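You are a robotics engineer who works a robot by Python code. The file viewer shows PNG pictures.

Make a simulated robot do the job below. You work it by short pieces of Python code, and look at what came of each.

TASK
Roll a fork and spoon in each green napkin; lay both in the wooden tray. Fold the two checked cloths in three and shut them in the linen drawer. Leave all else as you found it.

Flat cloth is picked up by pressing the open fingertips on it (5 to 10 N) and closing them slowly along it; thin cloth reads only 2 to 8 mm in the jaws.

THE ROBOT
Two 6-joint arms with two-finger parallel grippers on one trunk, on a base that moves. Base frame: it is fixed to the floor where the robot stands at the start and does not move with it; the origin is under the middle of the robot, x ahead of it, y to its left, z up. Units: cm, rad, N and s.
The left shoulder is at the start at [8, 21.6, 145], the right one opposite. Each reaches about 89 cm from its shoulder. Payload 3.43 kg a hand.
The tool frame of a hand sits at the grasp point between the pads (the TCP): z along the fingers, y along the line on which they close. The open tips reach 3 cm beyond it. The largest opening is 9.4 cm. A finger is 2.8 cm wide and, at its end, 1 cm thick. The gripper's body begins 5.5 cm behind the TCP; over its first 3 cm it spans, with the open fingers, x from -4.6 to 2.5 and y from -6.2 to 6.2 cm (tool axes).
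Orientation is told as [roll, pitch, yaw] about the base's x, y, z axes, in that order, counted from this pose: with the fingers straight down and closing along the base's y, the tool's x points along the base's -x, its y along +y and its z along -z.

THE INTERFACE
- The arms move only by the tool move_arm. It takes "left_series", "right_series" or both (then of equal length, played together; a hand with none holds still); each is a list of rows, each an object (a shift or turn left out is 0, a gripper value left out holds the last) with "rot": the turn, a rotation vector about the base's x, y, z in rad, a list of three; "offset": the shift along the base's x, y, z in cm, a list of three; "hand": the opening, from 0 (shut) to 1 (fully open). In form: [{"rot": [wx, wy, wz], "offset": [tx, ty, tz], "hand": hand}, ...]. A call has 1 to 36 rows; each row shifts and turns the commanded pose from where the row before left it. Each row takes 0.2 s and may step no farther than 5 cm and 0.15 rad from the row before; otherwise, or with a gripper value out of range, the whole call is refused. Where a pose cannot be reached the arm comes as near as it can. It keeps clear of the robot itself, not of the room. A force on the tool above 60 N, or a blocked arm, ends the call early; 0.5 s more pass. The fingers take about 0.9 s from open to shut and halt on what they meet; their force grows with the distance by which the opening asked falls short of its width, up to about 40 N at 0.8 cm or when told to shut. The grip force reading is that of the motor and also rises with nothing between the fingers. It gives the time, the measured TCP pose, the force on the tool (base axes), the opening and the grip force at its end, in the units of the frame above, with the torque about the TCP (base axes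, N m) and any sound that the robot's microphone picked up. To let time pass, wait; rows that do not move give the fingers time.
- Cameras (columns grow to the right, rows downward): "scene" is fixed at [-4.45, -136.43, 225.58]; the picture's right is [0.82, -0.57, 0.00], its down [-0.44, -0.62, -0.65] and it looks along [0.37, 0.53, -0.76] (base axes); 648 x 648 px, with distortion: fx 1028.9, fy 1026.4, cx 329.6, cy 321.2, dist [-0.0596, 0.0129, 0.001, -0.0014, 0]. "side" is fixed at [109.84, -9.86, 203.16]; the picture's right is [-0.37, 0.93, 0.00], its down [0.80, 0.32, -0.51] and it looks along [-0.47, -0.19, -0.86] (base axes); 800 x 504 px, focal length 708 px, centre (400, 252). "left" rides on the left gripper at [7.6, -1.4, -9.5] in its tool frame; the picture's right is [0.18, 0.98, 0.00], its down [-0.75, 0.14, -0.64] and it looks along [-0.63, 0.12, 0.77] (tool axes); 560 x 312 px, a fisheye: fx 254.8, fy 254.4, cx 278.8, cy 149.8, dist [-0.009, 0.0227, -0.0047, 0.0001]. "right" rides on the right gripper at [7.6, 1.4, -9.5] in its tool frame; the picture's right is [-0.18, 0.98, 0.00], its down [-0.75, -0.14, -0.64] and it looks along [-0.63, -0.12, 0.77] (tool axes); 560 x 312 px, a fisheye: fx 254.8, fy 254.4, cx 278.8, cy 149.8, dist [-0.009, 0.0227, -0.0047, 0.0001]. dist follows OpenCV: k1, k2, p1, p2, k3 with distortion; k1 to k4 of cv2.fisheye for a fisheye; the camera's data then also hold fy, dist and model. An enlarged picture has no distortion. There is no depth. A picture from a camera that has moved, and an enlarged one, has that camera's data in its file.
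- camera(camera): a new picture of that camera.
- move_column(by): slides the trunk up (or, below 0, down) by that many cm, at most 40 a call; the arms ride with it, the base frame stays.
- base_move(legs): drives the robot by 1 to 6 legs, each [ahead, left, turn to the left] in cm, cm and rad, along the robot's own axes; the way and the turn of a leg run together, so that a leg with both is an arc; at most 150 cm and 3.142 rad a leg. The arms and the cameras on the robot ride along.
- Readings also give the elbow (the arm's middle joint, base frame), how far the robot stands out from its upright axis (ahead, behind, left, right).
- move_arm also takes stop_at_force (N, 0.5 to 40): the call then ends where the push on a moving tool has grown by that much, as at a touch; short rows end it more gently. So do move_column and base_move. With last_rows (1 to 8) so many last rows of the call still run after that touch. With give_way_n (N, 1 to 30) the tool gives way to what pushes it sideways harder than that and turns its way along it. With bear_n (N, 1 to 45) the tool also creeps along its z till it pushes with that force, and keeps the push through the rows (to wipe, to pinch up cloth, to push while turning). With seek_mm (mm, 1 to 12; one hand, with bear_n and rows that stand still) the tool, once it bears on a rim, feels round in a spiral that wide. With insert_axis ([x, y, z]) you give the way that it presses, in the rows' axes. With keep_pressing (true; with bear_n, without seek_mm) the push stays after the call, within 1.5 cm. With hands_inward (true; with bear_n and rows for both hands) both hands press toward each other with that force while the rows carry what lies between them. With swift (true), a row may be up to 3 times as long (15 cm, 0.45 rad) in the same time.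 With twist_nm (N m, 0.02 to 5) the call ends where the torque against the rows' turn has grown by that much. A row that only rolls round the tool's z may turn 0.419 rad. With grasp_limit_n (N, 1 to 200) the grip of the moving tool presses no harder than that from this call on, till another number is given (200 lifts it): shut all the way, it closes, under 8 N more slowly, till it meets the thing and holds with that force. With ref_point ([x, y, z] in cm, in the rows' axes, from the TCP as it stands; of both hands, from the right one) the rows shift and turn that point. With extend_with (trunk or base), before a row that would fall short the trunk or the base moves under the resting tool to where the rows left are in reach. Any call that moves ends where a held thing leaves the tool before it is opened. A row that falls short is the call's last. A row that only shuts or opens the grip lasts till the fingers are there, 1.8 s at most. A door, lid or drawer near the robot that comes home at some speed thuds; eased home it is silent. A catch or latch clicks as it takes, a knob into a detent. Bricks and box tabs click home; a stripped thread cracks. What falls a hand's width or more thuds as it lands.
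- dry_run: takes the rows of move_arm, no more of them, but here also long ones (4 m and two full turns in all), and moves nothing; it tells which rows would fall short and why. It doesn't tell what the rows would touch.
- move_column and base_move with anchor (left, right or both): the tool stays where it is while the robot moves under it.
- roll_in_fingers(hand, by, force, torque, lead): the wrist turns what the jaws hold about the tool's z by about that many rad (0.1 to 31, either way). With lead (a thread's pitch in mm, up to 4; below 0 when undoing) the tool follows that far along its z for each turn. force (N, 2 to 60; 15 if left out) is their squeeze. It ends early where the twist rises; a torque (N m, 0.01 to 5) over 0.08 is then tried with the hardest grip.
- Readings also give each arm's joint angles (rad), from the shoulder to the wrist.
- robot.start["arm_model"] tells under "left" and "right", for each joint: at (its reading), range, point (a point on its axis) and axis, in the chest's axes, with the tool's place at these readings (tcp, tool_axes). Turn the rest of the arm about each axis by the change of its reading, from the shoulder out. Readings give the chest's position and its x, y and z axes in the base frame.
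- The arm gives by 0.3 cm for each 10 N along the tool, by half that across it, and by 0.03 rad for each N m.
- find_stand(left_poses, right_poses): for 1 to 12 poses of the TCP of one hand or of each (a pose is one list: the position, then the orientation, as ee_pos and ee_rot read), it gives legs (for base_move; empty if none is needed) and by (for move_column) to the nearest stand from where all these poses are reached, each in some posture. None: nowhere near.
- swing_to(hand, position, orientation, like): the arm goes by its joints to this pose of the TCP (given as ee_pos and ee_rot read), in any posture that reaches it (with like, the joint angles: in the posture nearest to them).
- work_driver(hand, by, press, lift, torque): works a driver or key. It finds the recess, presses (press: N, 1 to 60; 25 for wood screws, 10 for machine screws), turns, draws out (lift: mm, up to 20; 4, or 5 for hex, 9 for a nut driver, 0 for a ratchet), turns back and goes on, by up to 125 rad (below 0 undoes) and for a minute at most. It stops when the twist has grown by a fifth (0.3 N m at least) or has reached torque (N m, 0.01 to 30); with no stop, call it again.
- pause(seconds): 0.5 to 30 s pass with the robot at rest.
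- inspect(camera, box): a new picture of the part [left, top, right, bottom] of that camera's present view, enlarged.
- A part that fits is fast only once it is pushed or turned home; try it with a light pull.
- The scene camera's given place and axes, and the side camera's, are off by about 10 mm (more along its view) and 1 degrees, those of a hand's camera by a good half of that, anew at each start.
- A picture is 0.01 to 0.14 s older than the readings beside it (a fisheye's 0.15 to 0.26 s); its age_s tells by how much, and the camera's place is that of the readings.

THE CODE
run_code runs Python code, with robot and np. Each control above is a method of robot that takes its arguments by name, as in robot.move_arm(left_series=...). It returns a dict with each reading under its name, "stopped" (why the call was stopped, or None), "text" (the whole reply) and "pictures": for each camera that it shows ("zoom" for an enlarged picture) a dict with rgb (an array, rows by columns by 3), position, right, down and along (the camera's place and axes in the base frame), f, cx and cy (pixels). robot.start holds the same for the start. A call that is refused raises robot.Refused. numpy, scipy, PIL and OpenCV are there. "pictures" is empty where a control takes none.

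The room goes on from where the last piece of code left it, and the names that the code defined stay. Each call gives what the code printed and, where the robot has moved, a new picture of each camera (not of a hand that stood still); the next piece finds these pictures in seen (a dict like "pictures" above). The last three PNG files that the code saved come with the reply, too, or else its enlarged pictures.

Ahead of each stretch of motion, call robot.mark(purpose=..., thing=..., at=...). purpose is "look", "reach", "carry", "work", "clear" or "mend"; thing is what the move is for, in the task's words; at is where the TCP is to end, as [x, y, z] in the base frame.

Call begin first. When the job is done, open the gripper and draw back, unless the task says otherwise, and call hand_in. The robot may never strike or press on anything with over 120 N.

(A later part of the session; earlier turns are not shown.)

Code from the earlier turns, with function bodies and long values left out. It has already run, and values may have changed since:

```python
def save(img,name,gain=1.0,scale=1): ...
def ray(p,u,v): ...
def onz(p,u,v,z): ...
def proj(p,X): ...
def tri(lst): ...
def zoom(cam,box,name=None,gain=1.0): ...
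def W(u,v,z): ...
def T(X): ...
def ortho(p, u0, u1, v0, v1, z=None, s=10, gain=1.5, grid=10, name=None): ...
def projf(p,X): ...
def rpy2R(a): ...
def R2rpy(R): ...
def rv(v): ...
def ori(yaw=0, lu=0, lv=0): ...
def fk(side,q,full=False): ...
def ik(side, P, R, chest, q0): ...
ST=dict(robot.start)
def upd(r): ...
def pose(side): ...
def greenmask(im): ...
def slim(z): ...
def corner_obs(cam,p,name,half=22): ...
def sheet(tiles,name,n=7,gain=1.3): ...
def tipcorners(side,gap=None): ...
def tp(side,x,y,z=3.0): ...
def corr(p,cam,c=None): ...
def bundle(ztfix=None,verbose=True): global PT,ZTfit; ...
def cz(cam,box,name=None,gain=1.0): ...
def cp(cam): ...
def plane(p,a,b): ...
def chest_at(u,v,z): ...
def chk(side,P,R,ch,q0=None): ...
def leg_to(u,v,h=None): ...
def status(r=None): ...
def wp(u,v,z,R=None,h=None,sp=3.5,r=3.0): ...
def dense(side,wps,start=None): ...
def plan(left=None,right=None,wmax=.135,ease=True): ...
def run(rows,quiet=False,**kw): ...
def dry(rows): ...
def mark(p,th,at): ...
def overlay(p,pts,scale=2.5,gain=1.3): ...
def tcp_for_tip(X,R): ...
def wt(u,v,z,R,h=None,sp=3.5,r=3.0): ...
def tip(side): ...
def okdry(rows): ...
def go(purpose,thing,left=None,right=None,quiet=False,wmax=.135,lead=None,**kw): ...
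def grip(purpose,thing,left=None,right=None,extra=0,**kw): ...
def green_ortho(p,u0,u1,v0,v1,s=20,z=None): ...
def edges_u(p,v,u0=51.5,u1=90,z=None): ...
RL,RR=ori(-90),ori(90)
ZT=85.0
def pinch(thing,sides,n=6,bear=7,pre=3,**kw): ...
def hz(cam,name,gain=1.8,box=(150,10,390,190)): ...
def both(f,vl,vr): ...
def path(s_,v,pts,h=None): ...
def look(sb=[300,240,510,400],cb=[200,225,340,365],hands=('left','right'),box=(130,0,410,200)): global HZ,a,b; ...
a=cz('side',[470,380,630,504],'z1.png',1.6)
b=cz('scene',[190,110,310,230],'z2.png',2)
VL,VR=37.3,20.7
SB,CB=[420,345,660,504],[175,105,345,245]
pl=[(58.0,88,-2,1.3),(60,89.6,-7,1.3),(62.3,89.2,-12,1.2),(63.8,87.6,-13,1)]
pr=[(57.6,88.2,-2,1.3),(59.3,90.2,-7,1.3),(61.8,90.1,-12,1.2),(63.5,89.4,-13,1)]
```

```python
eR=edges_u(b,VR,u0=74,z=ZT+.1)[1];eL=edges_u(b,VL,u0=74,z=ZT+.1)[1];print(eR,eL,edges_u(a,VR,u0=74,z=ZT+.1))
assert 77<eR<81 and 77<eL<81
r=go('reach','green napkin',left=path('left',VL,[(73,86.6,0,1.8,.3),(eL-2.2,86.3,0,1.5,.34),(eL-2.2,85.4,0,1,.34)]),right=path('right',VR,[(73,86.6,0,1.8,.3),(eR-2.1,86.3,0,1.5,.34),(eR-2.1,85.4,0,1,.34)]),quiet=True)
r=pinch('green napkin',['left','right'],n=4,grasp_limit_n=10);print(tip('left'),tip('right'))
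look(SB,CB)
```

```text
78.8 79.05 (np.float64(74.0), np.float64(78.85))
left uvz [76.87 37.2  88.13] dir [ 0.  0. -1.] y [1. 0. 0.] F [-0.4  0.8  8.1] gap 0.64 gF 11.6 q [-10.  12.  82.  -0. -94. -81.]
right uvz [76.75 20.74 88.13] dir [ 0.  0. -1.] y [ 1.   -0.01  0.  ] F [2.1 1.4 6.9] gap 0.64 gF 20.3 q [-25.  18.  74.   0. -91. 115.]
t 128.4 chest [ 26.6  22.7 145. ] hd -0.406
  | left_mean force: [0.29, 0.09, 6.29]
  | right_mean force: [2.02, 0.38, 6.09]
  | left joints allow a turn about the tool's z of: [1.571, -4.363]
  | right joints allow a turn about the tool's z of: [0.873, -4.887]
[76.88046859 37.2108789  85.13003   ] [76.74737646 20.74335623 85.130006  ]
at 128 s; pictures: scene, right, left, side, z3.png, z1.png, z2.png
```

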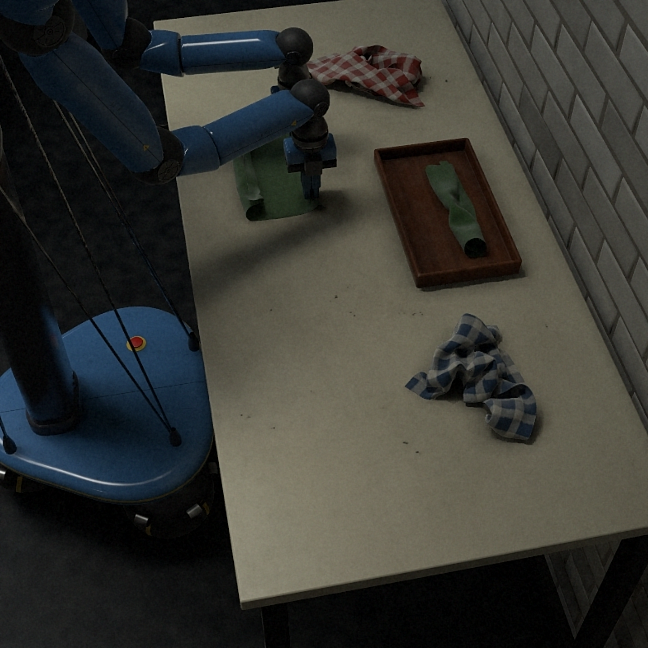

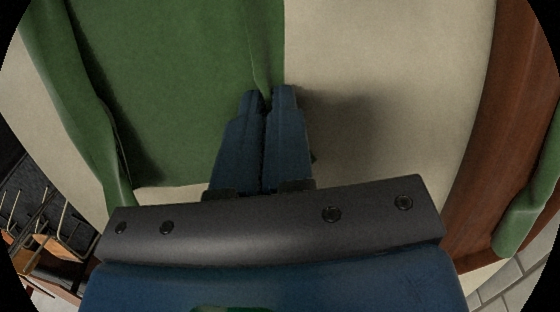

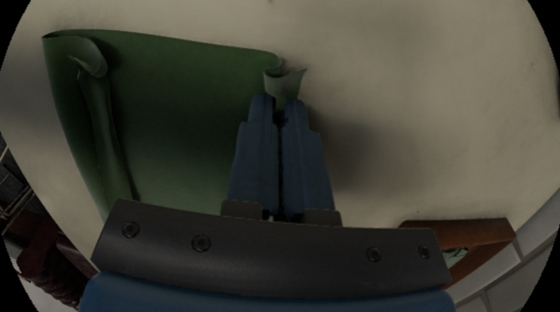

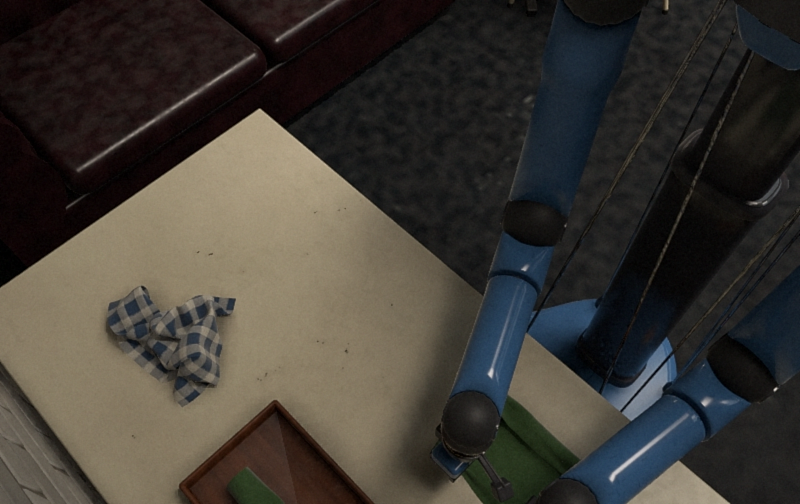

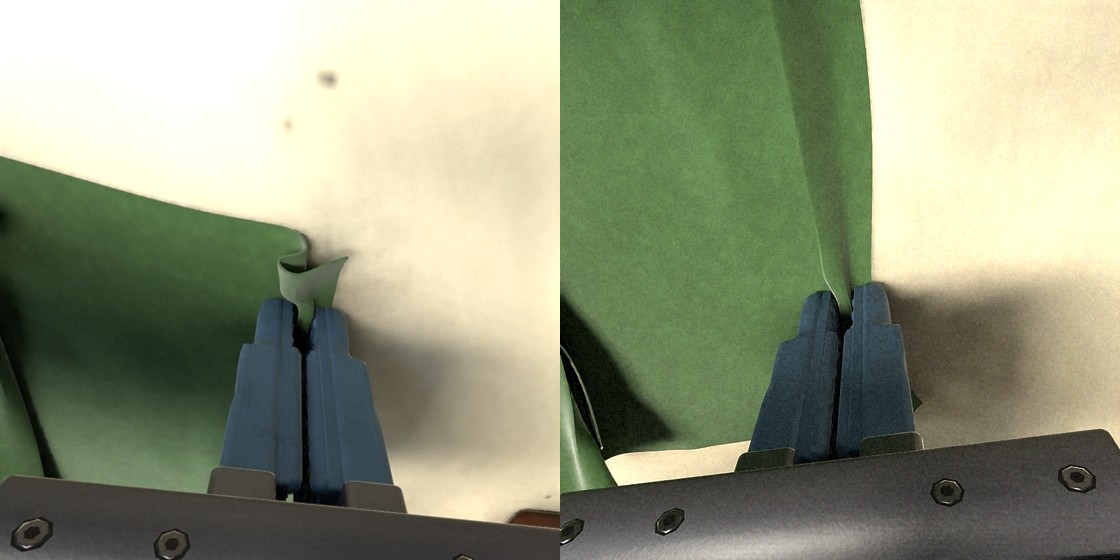

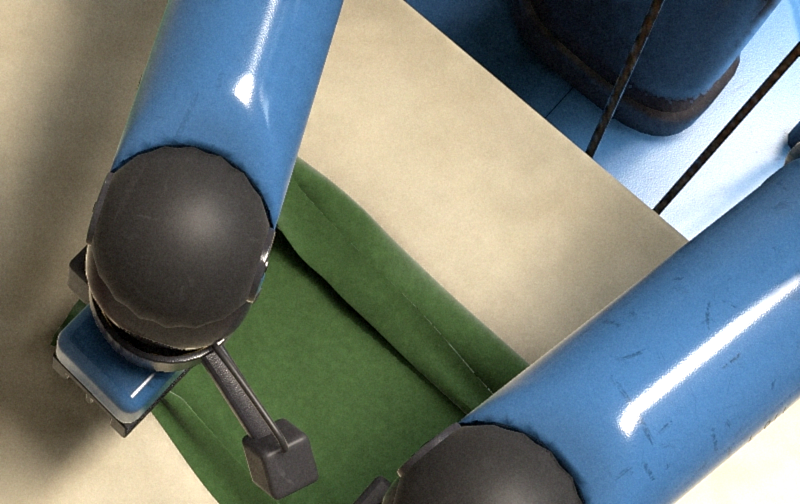

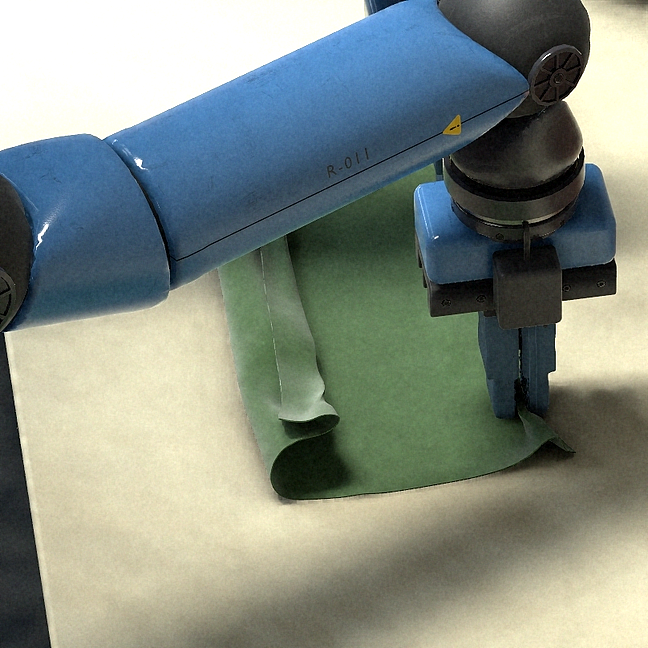

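```python
pl=[(75.6,89.2,4,1.6),(72.3,92.8,10,1.8),(67,93.4,17,1.8),(62.6,91,24,1.6),(59.9,86.7,26,1.2)]
pr=[(75.6,89.2,4,1.6),(72.3,92.8,10,1.8),(67,93.4,17,1.8),(63,91.2,24,1.6),(60.5,87.0,26,1.2)]
r=go('work','green napkin',left=path('left',VL,pl),right=path('right',VR,pr));print(tip('left'),tip('right'))
look(SB,CB)
```

```text
left uvz [58.59 37.39 88.98] dir [ 0.43 -0.   -0.9 ] y [ 0.9  -0.    0.43] F [-1.  -0.2  1.9] gap 0.23 gF 11.9 q [-25. -31. 119. -11. -65. -63.]
right uvz [59.18 20.7  89.39] dir [ 0.44 -0.   -0.9 ] y [0.9  0.   0.44] F [ 3.1 -0.1  2. ] gap 0.62 gF 20.4 q [-52. -17. 111. -21. -78. 143.]
t 132.4 chest [ 26.8  22.7 145. ] hd -0.406
  | left joints allow a turn about the tool's z of: [1.92, -4.014]
  | right joints allow a turn about the tool's z of: [0.524, -5.411]
[59.89976413 37.37229958 86.27867085] [60.48979121 20.69149762 86.69130762]
at 133 s; pictures: scene, right, left, side, z3.png, z1.png, z2.png
```

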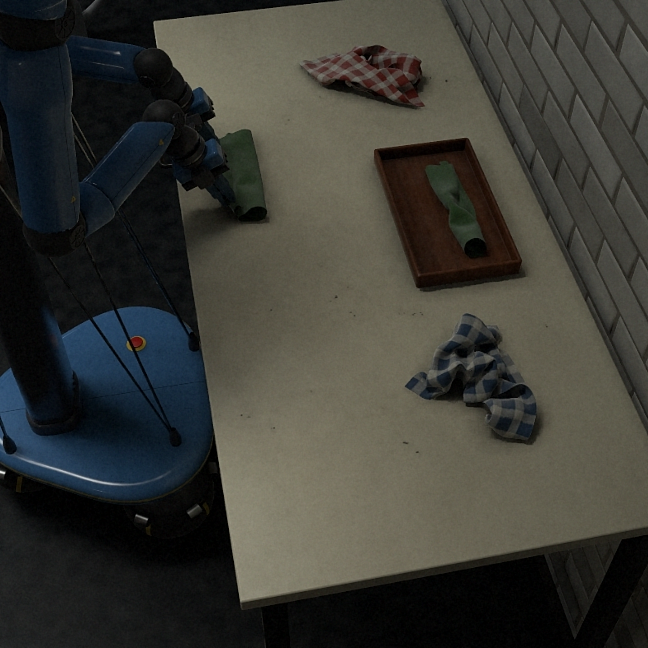

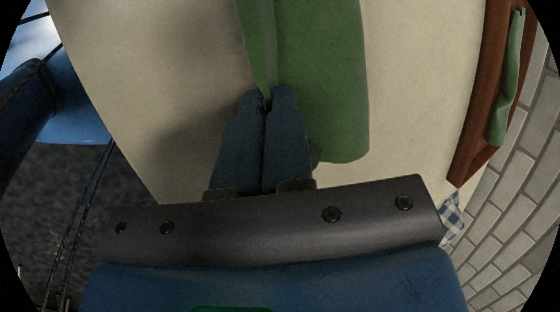

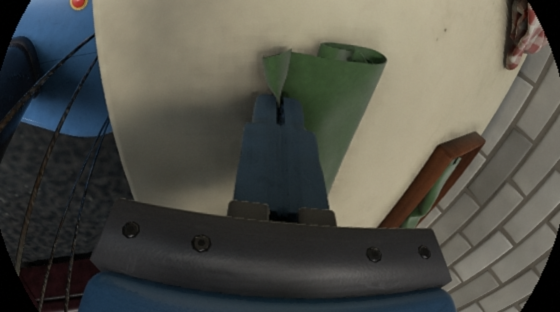

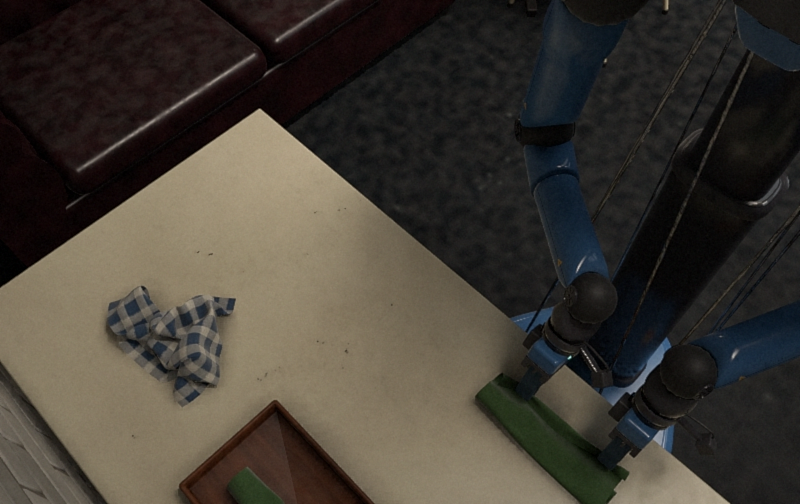

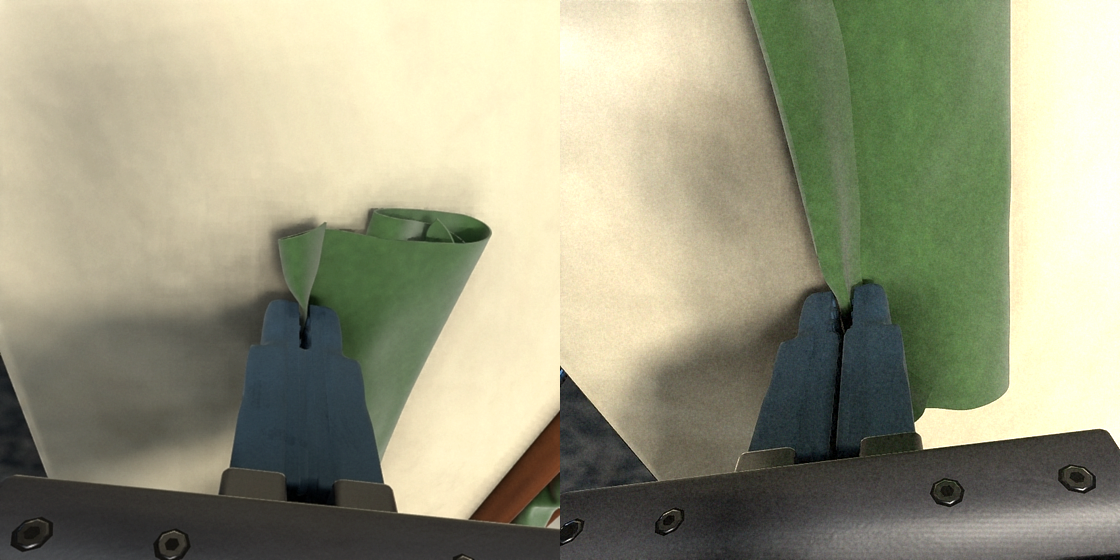

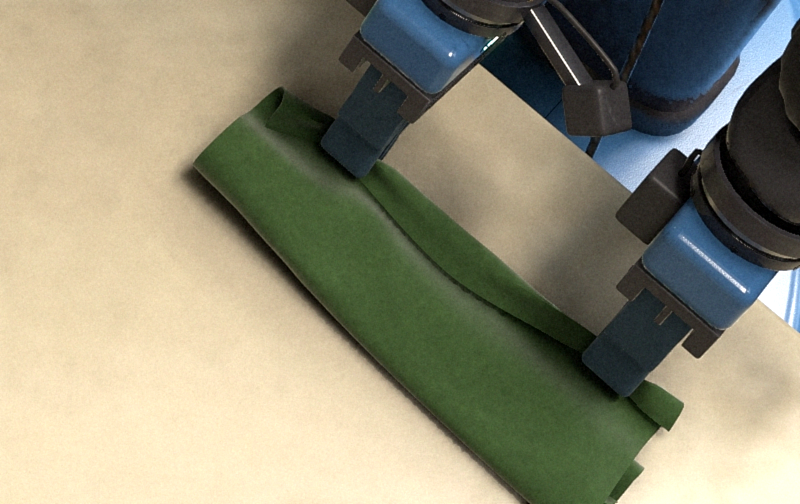

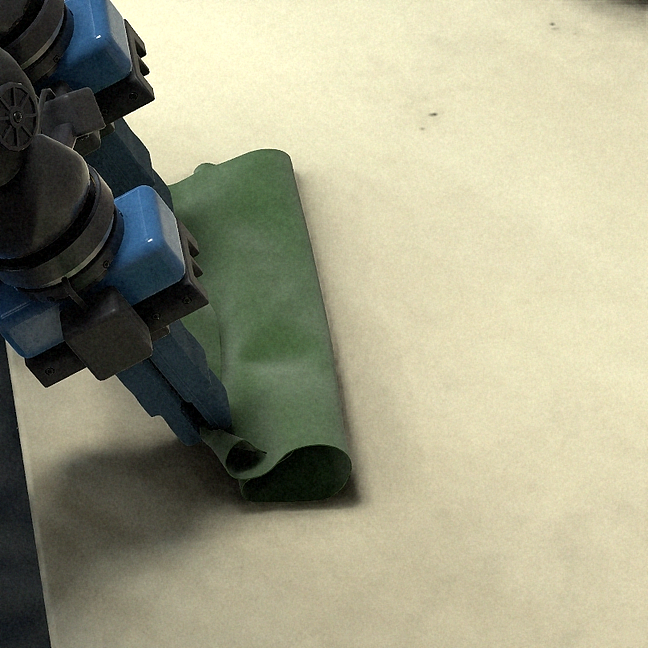

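```python
r=go('work','green napkin',left=path('left',VL,[(59.2,86.1,20,1)]),right=path('right',VR,[(59.5,86.2,20,1)]),quiet=True)
r=grip('work','green napkin',left=.17,right=.17,quiet=True)
pts=[(57.6,85.75,8,.9),(54.4,85.6,-2,1.0),(54,88,-2,1.5,.3)]
r=go('work','green napkin',left=path('left',VL,pts),right=path('right',VR,pts));print(tip('left'),tip('right'))
look(SB,CB,hands=())
o1=ortho(a,52,74,12,46,z=ZT+.3,s=22,gain=1.8,grid=2);o2=ortho(b,52,74,12,46,z=ZT+.3,s=22,gain=2.2,grid=2)
save(np.hstack([o1,o2]),'o1.png')
```

```text
left uvz [54.1  37.31 91.02] dir [-0.03  0.   -1.  ] y [ 1.    0.   -0.03] F [ 0.7  0.4 -1.6] gap 2.81 gF 0.0 q [ -19.  -23.  122.    1. -101.  -71.]
right uvz [54.1  20.69 90.98] dir [-0.04 -0.   -1.  ] y [ 1.    0.   -0.04] F [-0.3 -0.1  1. ] gap 2.83 gF 0.1 q [ -44.  -12.  114.    2. -103.  135.]
t 141.1 chest [ 26.8  22.7 145. ] hd -0.406
  | left joints allow a turn about the tool's z of: [1.745, -4.189]
  | right joints allow a turn about the tool's z of: [0.524, -5.236]
[54.01167875 37.32010218 88.02144738] [53.98556024 20.68866389 87.98205327]
at 141 s; pictures: scene, right, left, side, z1.png, z2.png, o1.png
```

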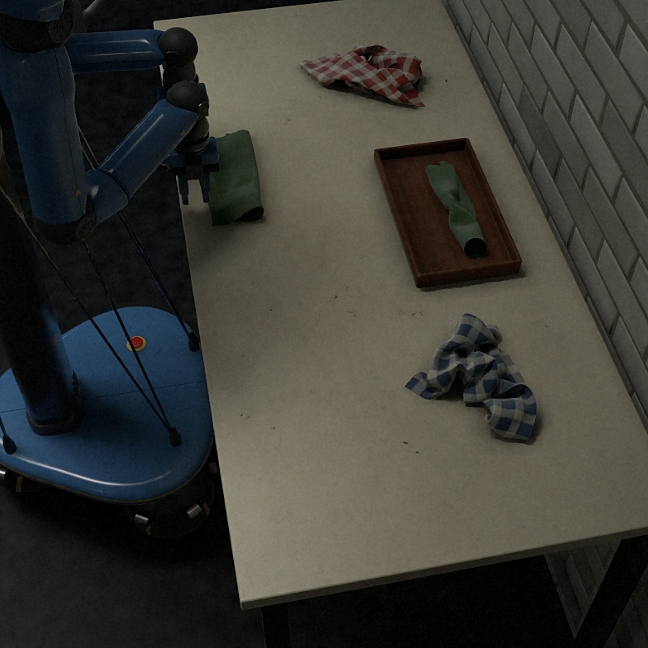

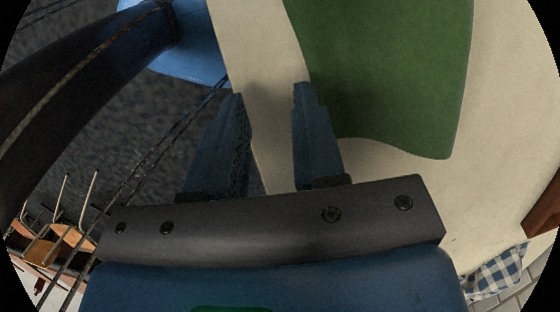

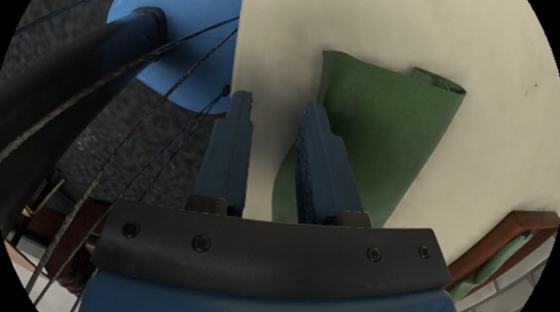

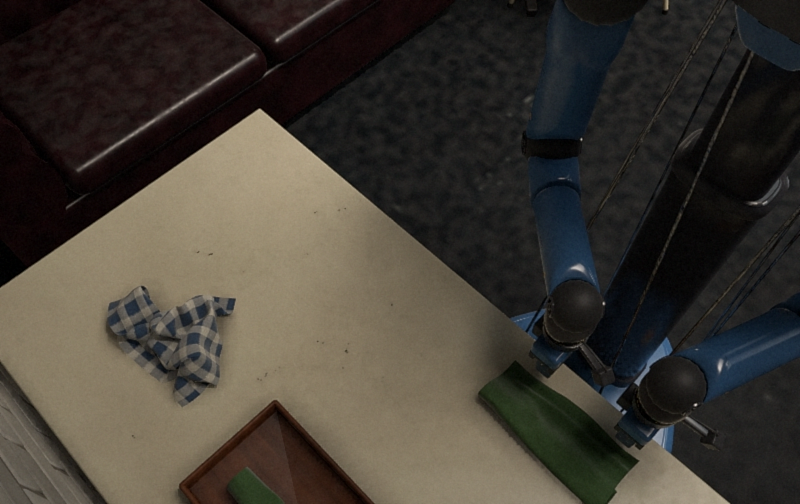

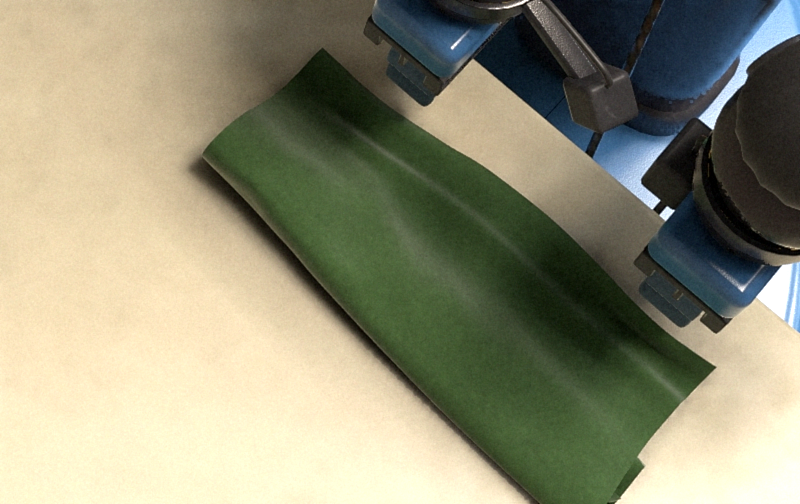

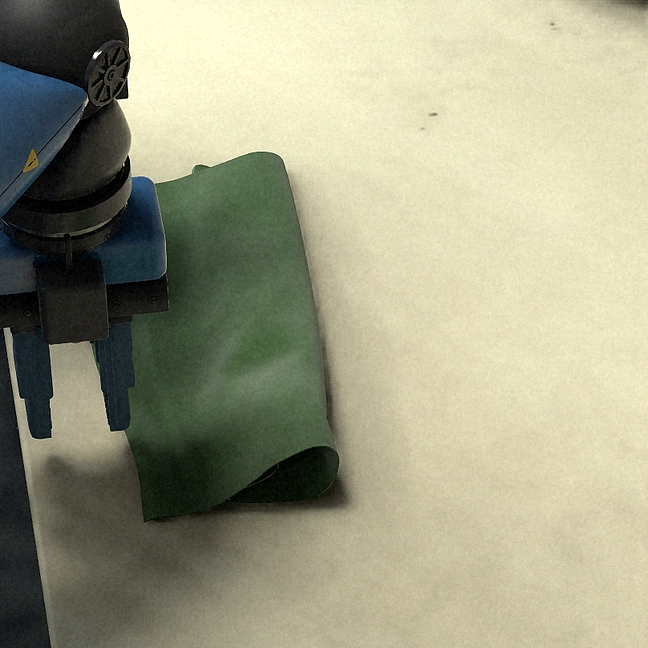

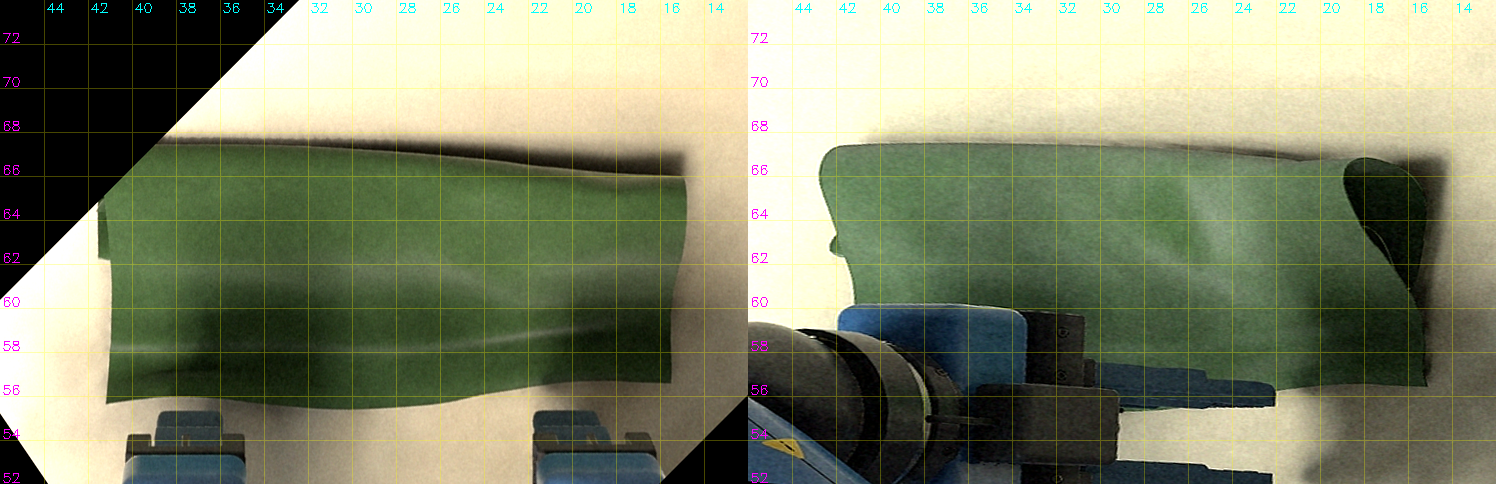

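```python
r=go('reach','green napkin',right=[wt(56,22,91.5,RL,.55,sp=2.5),wt(64.4,28.6,91,RL,.765,sp=2.5,r=2),wt(64.4,28.6,85.5,RL,sp=1.3)],
   left=[wt(55,42,91.5,RL,sp=3),wt(62,52,93,ori(-60),.38,sp=3.5),wt(66,55,94,ori(-40),sp=2.5)],quiet=True)
mark('reach','rolled napkin',pose('right')[0])
r=run({'right':[dict(hand=h) for h in(.62,.48,.34,.2,.0)]+[{},{},{}]},grasp_limit_n=14)
assert ST['right_finger_gap']>.8
r=go('carry','rolled napkin',right=[wt(65,28.4,89,ori(-90,2),sp=1.5),wt(74,22,96,ori(-90,10),sp=2.5)]);print(tip('right'))
look([380,320,600,480],[220,80,380,240],hands=('right','left'),box=(100,0,560,220))
```

```text
left uvz [65.97 55.02 96.96] dir [-0. -0. -1.] y [ 0.64  0.77 -0.  ] F [ 0.3 -0.3  0.2] gap 3.52 gF 0.0 q [  19.   -2.  115.    0. -113.  -59.]
right uvz [64.49 28.61 88.53] dir [ 0.  0. -1.] y [ 1.   -0.01  0.  ] F [-0.1  0.2  3.9] gap 1.01 gF 19.5 q [-43.   8.  88.   0. -96. 133.]
t 149.6 chest [ 26.8  22.7 145. ] hd -0.406
  | left_mean force: [0.1, -0.39, 0.21]
  | right_mean force: [1.27, -0.3, 1.99]
  | right joints allow a turn about the tool's z of: [0.698, -5.236]
left uvz [66.02 55.03 97.01] dir [-0. -0. -1.] y [ 0.64  0.77 -0.  ] F [ 0.3 -0.3  0.2] gap 3.52 gF 0.1 q [  19.   -2.  115.    0. -113.  -59.]
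right uvz [73.41 21.98 98.96] dir [ 0.18  0.   -0.98] y [0.98 0.   0.18] F [ 2.6  0.9 -1. ] gap 1.01 gF 19.2 q [ -31.   10.  103.   -5. -105.  119.]
t 151.9 chest [ 26.8  22.7 145. ] hd -0.406
  | right joints allow a turn about the tool's z of: [0.873, -5.061]
[73.93755498 21.98800769 96.00740655]
at 153 s; pictures: scene, right, left, side, z3.png, z1.png, z2.png
```

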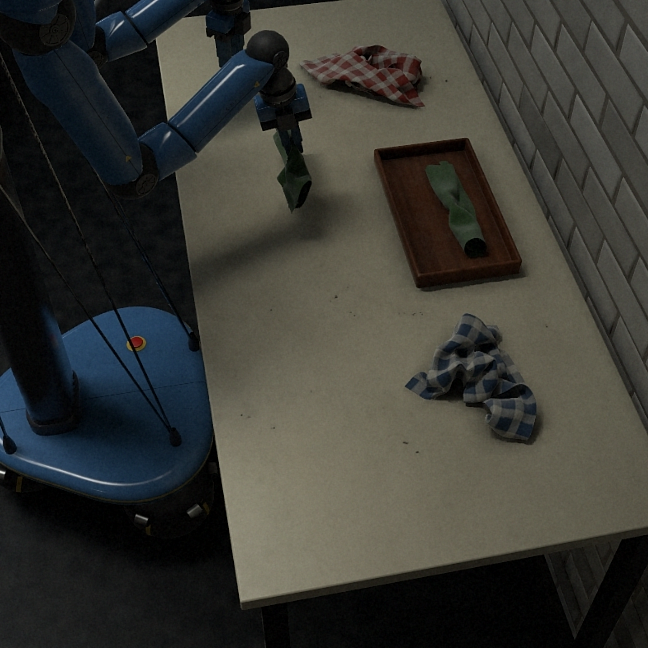

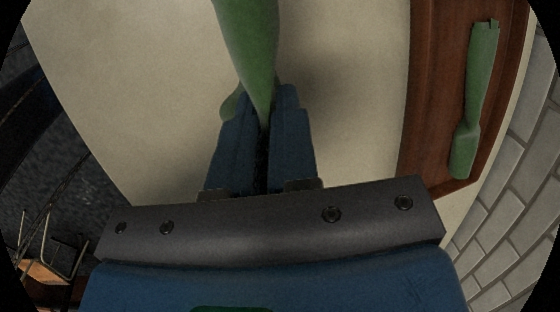

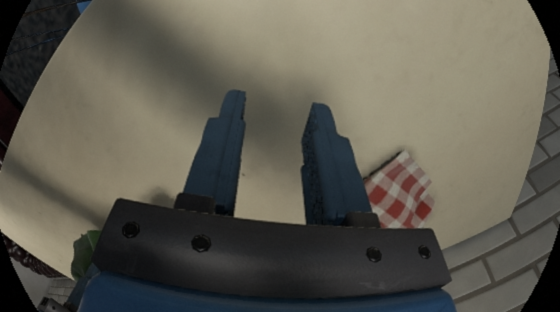

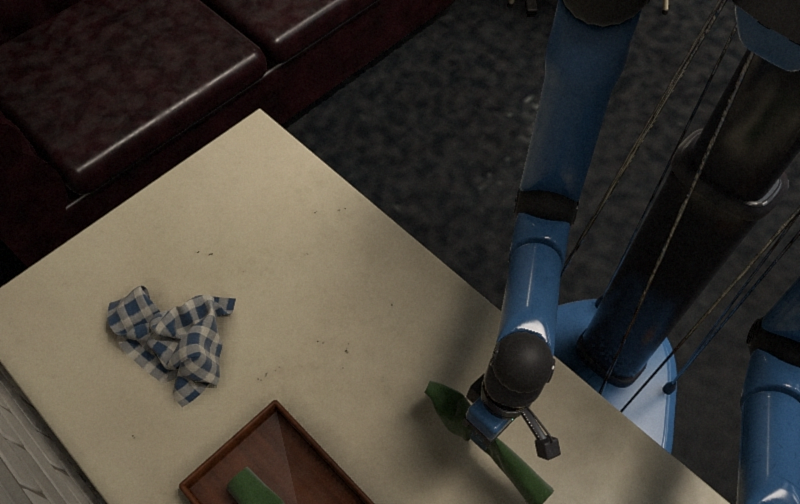

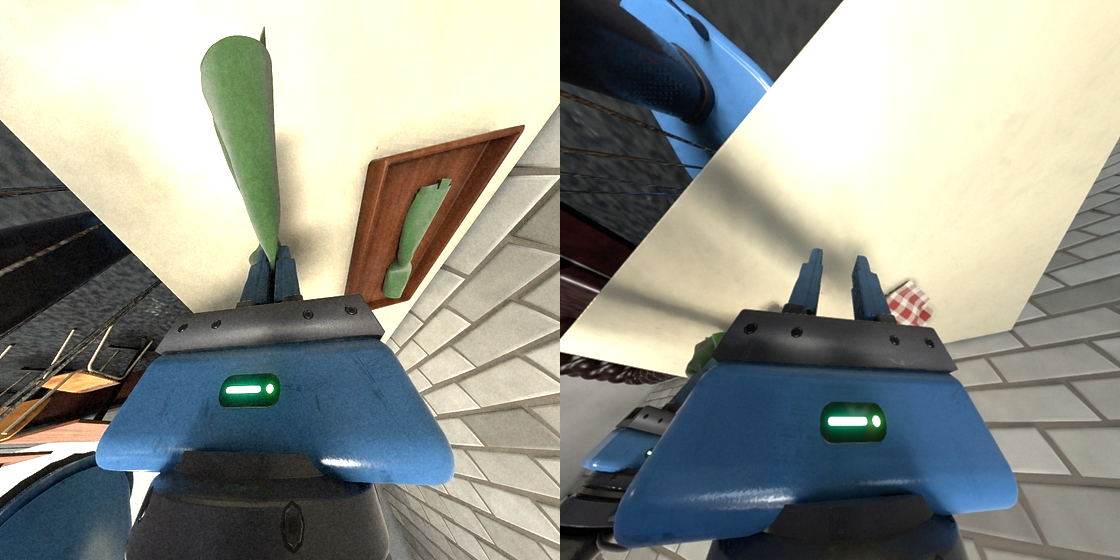

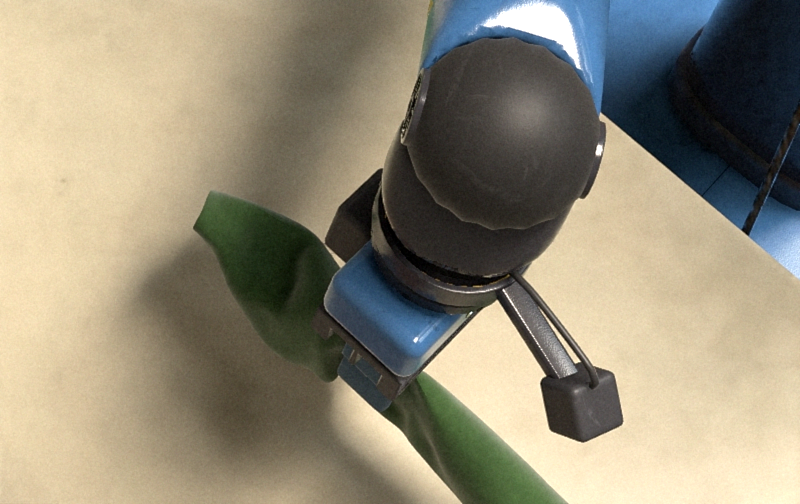

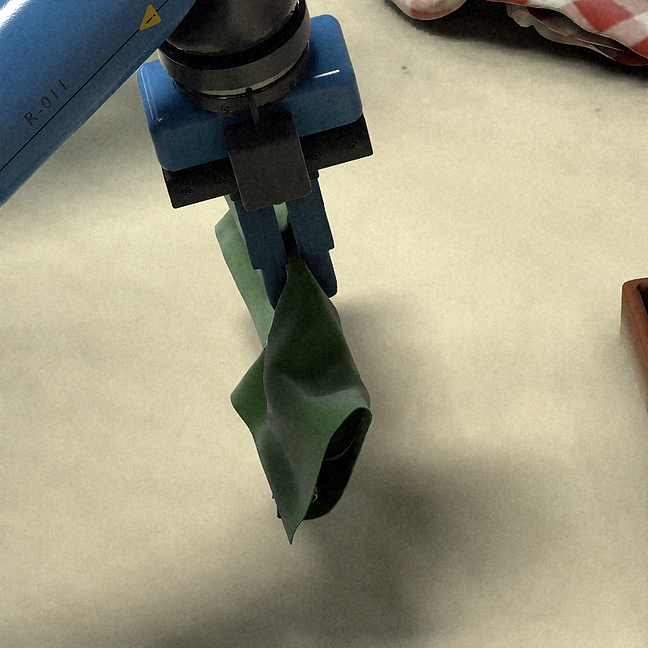

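```python
def gz(cam,box,name,g=.55):
    e=cz(cam,box,None);save(255*(e['rgb']/255.)**g,name);return e
e1=gz('scene',[265,160,325,220],'z2.png',.5)
e2=gz('left',[40,200,130,300],'z3.png',.6)
e3=gz('side',[405,365,565,504],'z1.png',.6)
```

```text
at 153 s; pictures: z2.png, z3.png, z1.png
```

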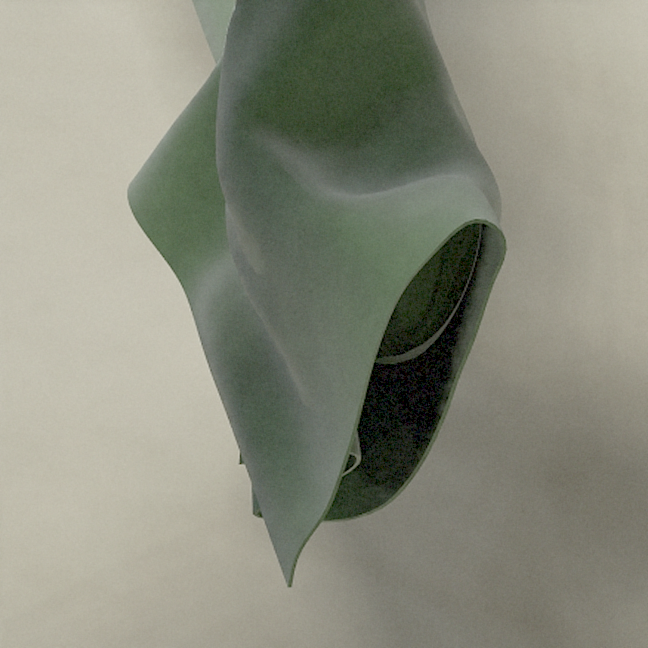

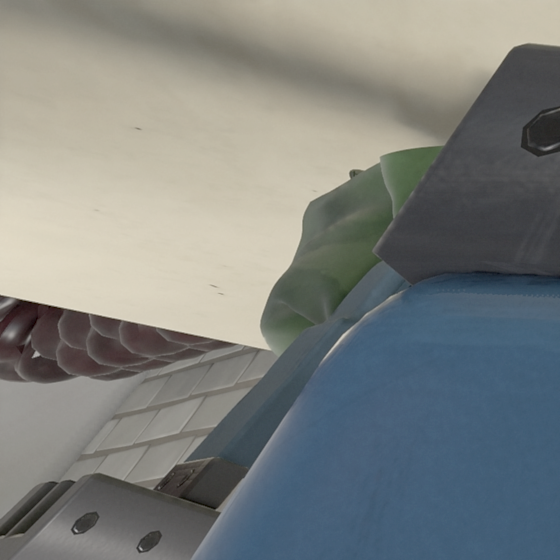

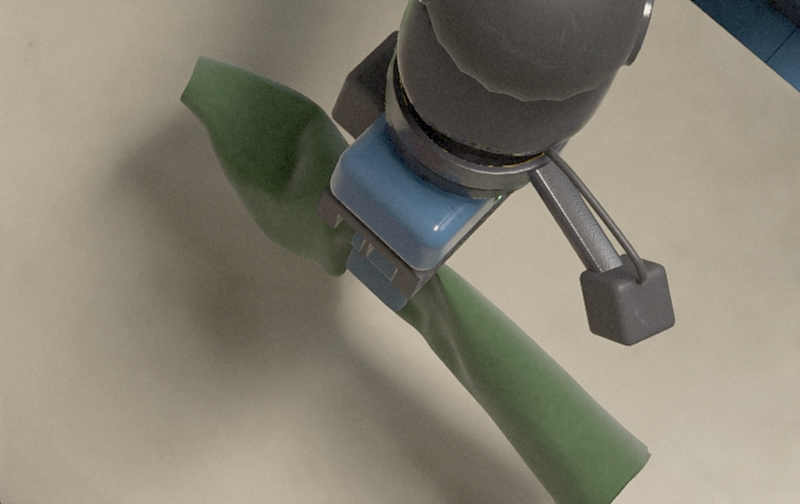

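```python
r=go('mend','rolled napkin',right=[wt(63,28.4,94,ori(-90,0),sp=2.5,r=1.5),wt(62.8,28.4,91.8,RL,sp=1.2,r=.7),wt(65.6,28.4,89.3,RL,sp=1.1,r=1),wt(67.6,28.4,86.6,RL,sp=1,r=1),wt(68,28.4,85.6,RL,sp=.7)],quiet=True)
r=grip('mend','rolled napkin',right=.6,quiet=True)
r=go('mend','green napkin',right=[wt(68,28.2,91,RL,.5,sp=2,r=2),wt(60,21,91,RL,.34,sp=2.5)],left=[wt(63,48,93,ori(-65),sp=2.5),wt(60,38,91,RL,.34,sp=2.5)])
look(SB,CB)
```

```text
left uvz [59.97 37.96 93.95] dir [-0.  0. -1.] y [ 1.  0. -0.] F [ 0.3  1.3 -0.6] gap 3.22 gF 0.1 q [ -14.  -14.  121.   -0. -107.  -76.]
right uvz [59.73 20.9  93.65] dir [ 0.   -0.01 -1.  ] y [1. 0. 0.] F [2.6 0.3 1.9] gap 3.4 gF 0.2 q [ -39.   -5.  112.   -1. -107.  128.]
t 161.0 chest [ 26.8  22.7 145. ] hd -0.406
  | left joints allow a turn about the tool's z of: [1.571, -4.189]
  | right joints allow a turn about the tool's z of: [0.698, -5.236]
at 161 s; pictures: scene, right, left, side, z3.png, z1.png, z2.png
```

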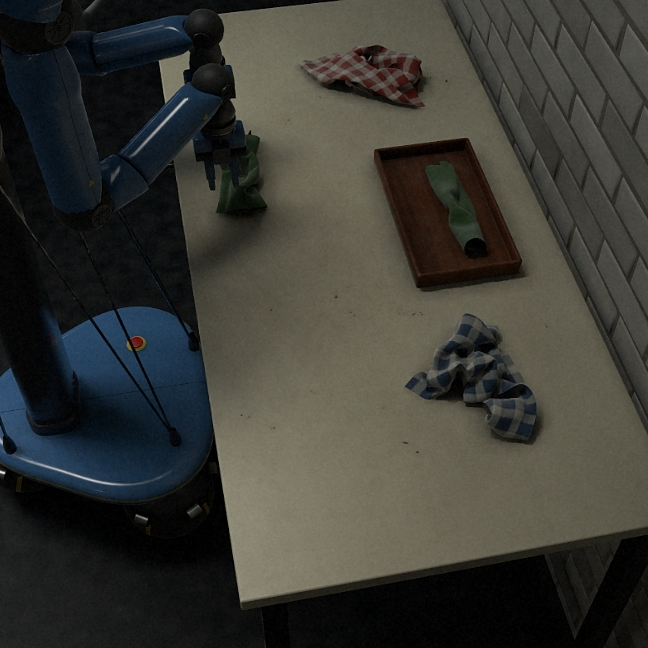

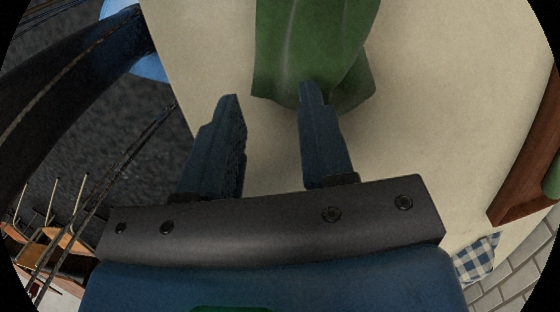

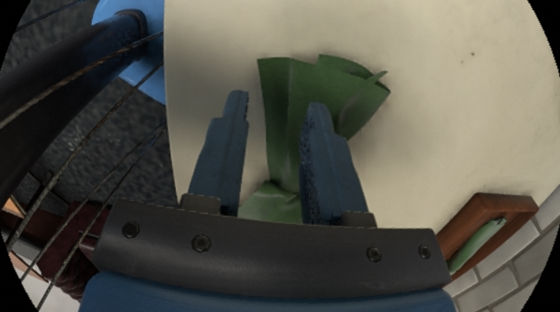

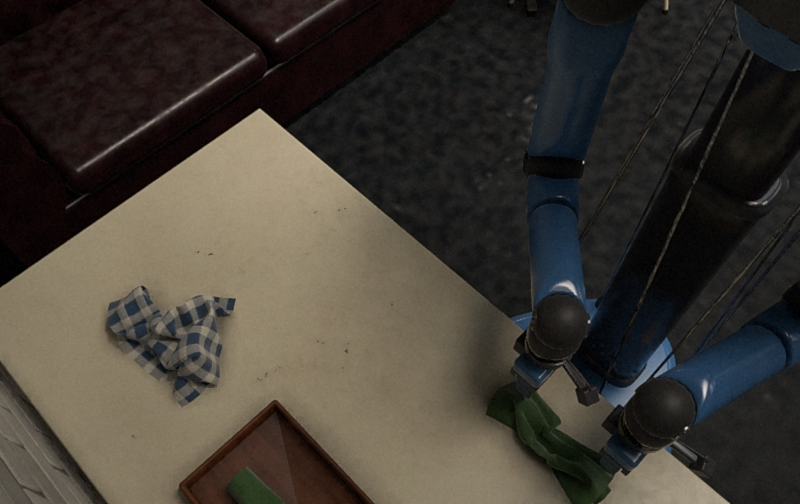

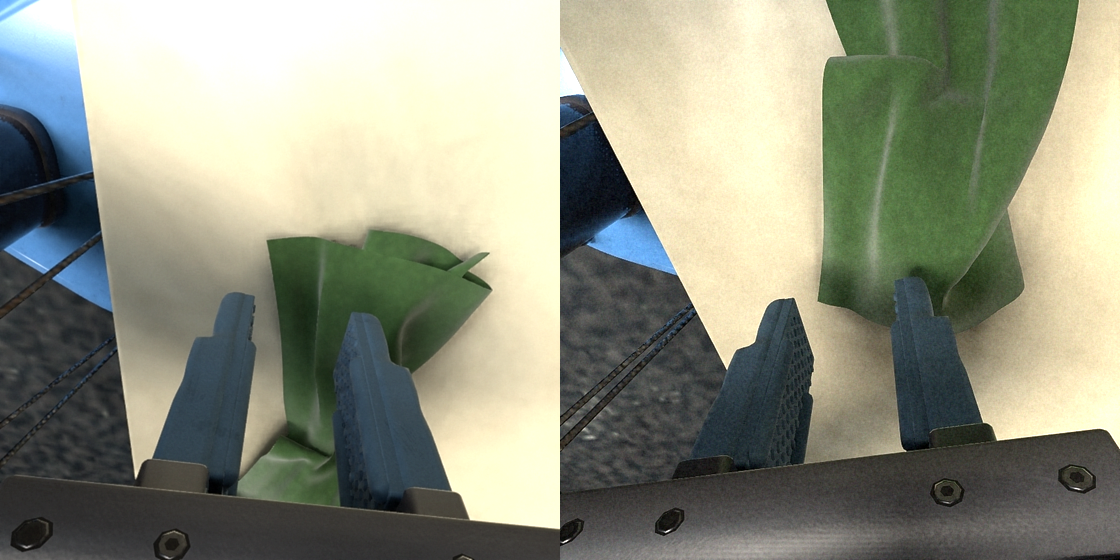

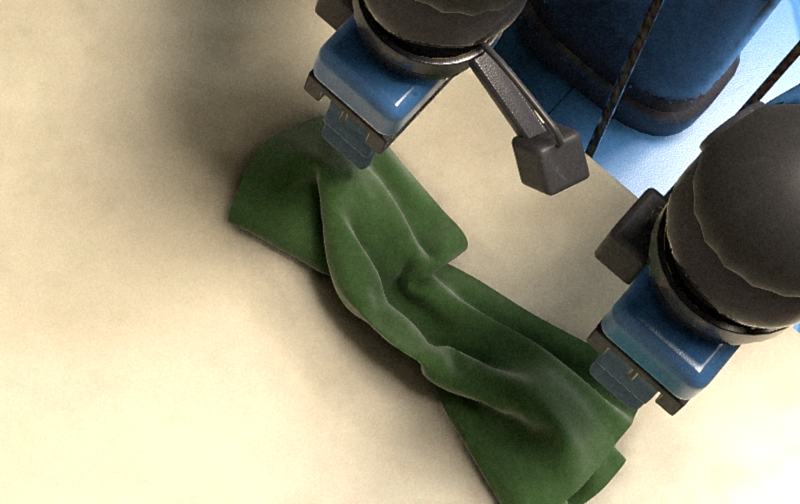

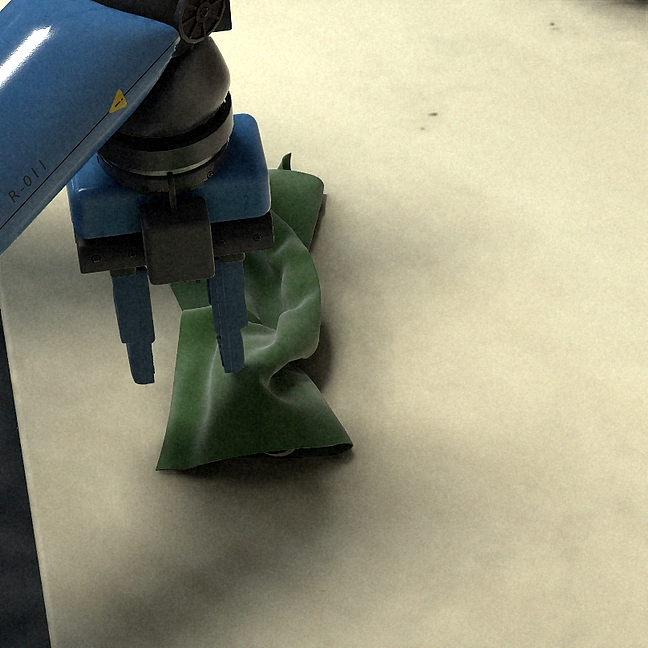

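```python
hl=corr(seen['left'],'left');hr=cz('right',[200,0,420,140],None)
ims=[ortho(p_,52,76,12,46,z=ZT+.2,s=22,gain=g,grid=2) for p_,g in((a,2),(b,2.2),(hl,2),(hr,2))]
save(np.vstack([np.hstack(ims[:2]),np.hstack(ims[2:])]),'o1.png')
e1=gz('scene',[205,165,280,225],'z2.png',.5)
```

```text
at 161 s; pictures: o1.png, z2.png
```

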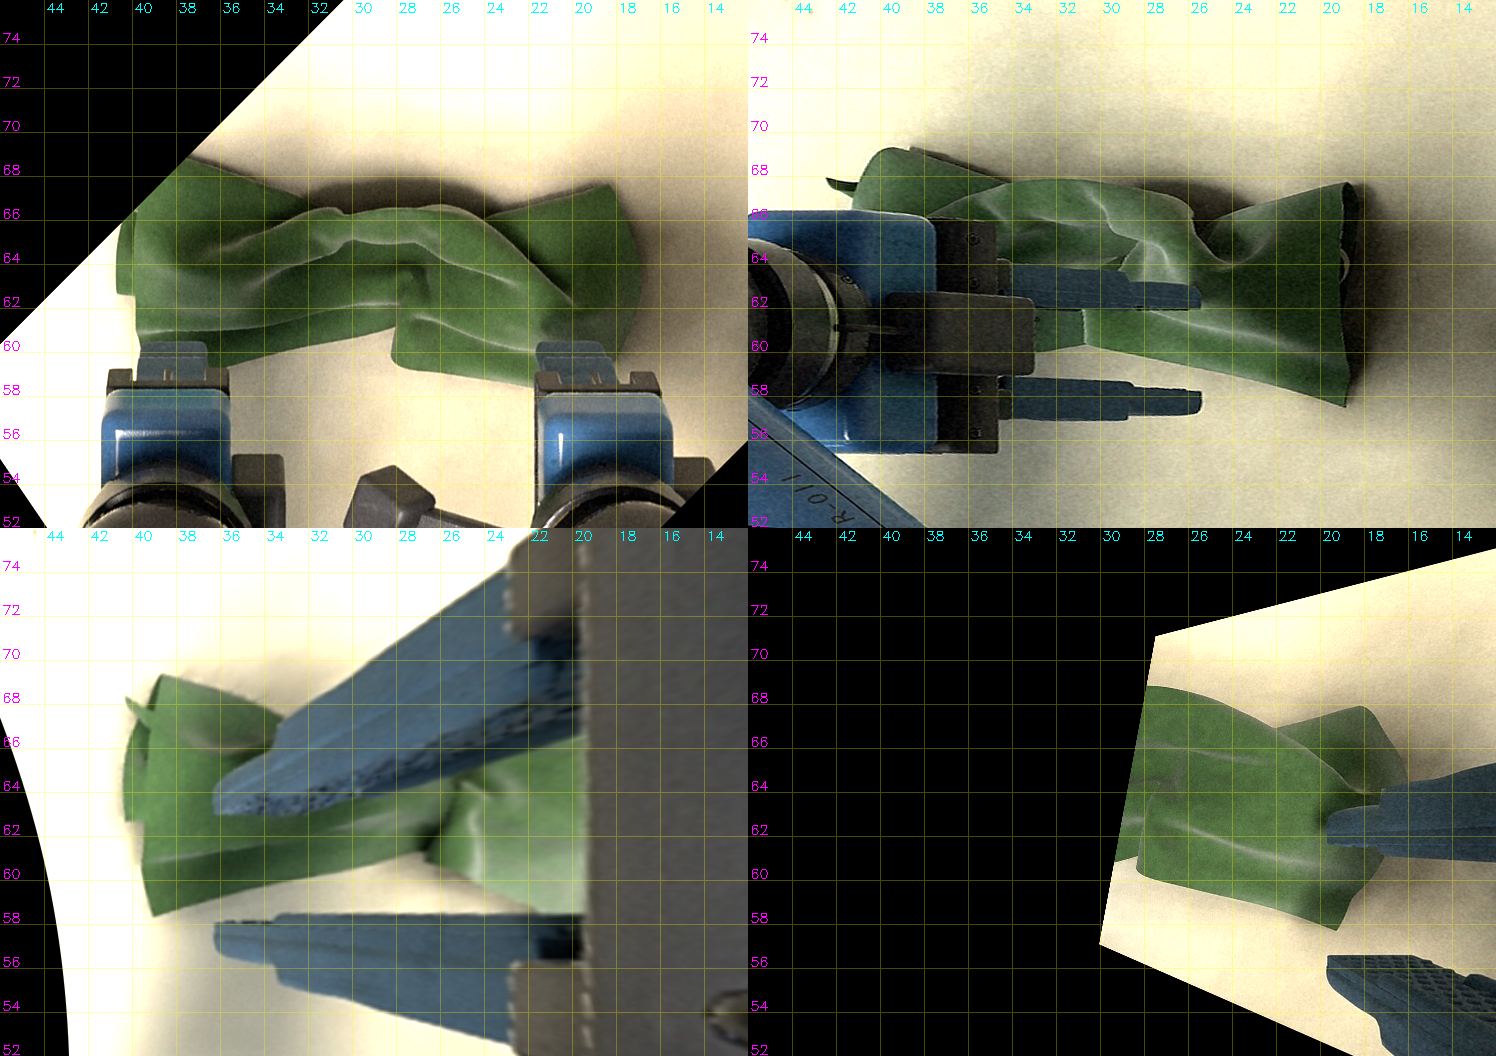

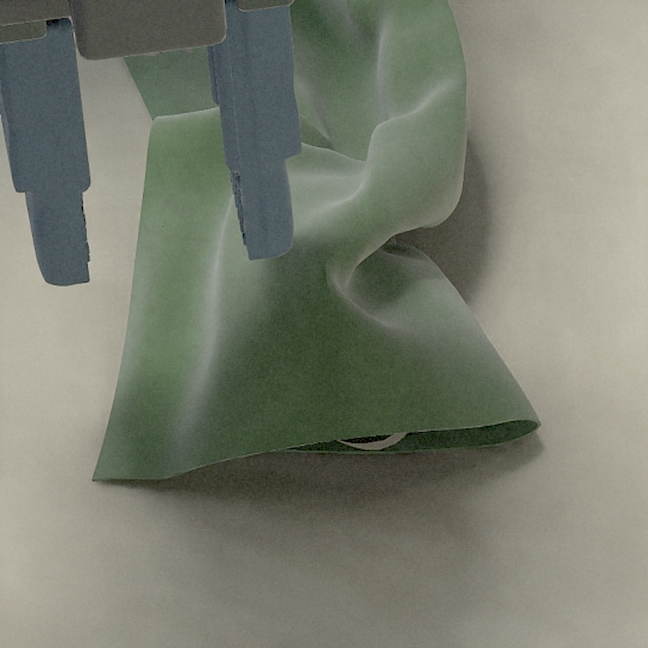

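```python
Rz,Lz=HZ['right'],HZ['left']
def t3(n,*l):
    X,e=tri(l);print(n,T(X).round(1),e);return T(X)
t3('right corner',(e1,93,480),(Rz,259,301))
t3('pleat corner',(e1,152,120),(Rz,265,59),(a,466,246))
t3('crease at pleat',(e1,250,135),(Rz,336,88))
t3('far right corner',(e1,540,424),(Rz,463,287),(a,229,217))
t3('left corner',(Lz,267,240),(a,634,425))
t3('inner tip',(Lz,489,253),(b,289,153))
t3('left fold',(Lz,369,231),(a,625,460))
t3('ridge kink',(e1,375,128),(a,383,292))
t3('ridge end',(e1,333,275),(a,318,170),(Rz,385,300))
```

```text
right corner [57.6 19.1 84.9] [0.09, 0.09]
pleat corner [60.4 28.3 87.2] [0.17, 0.09, 0.09]
crease at pleat [62.5 27.2 87.4] [0.09, 0.09]
far right corner [67.7 18.3 85.6] [0.05, 0.08, 0.1]
left corner [59.3 39.3 83.4] [1.26, 1.26]
inner tip [67.7 40.7 86.6] [0.01, 0.01]
left fold [62.7 40.5 85.6] [0.18, 0.18]
ridge kink [65.3 26.8 87.4] [0.12, 0.12]
ridge end [63.5 20.4 89.1] [0.04, 0.04, 0.05]
at 161 s; pictures: none, as the robot has not moved
```

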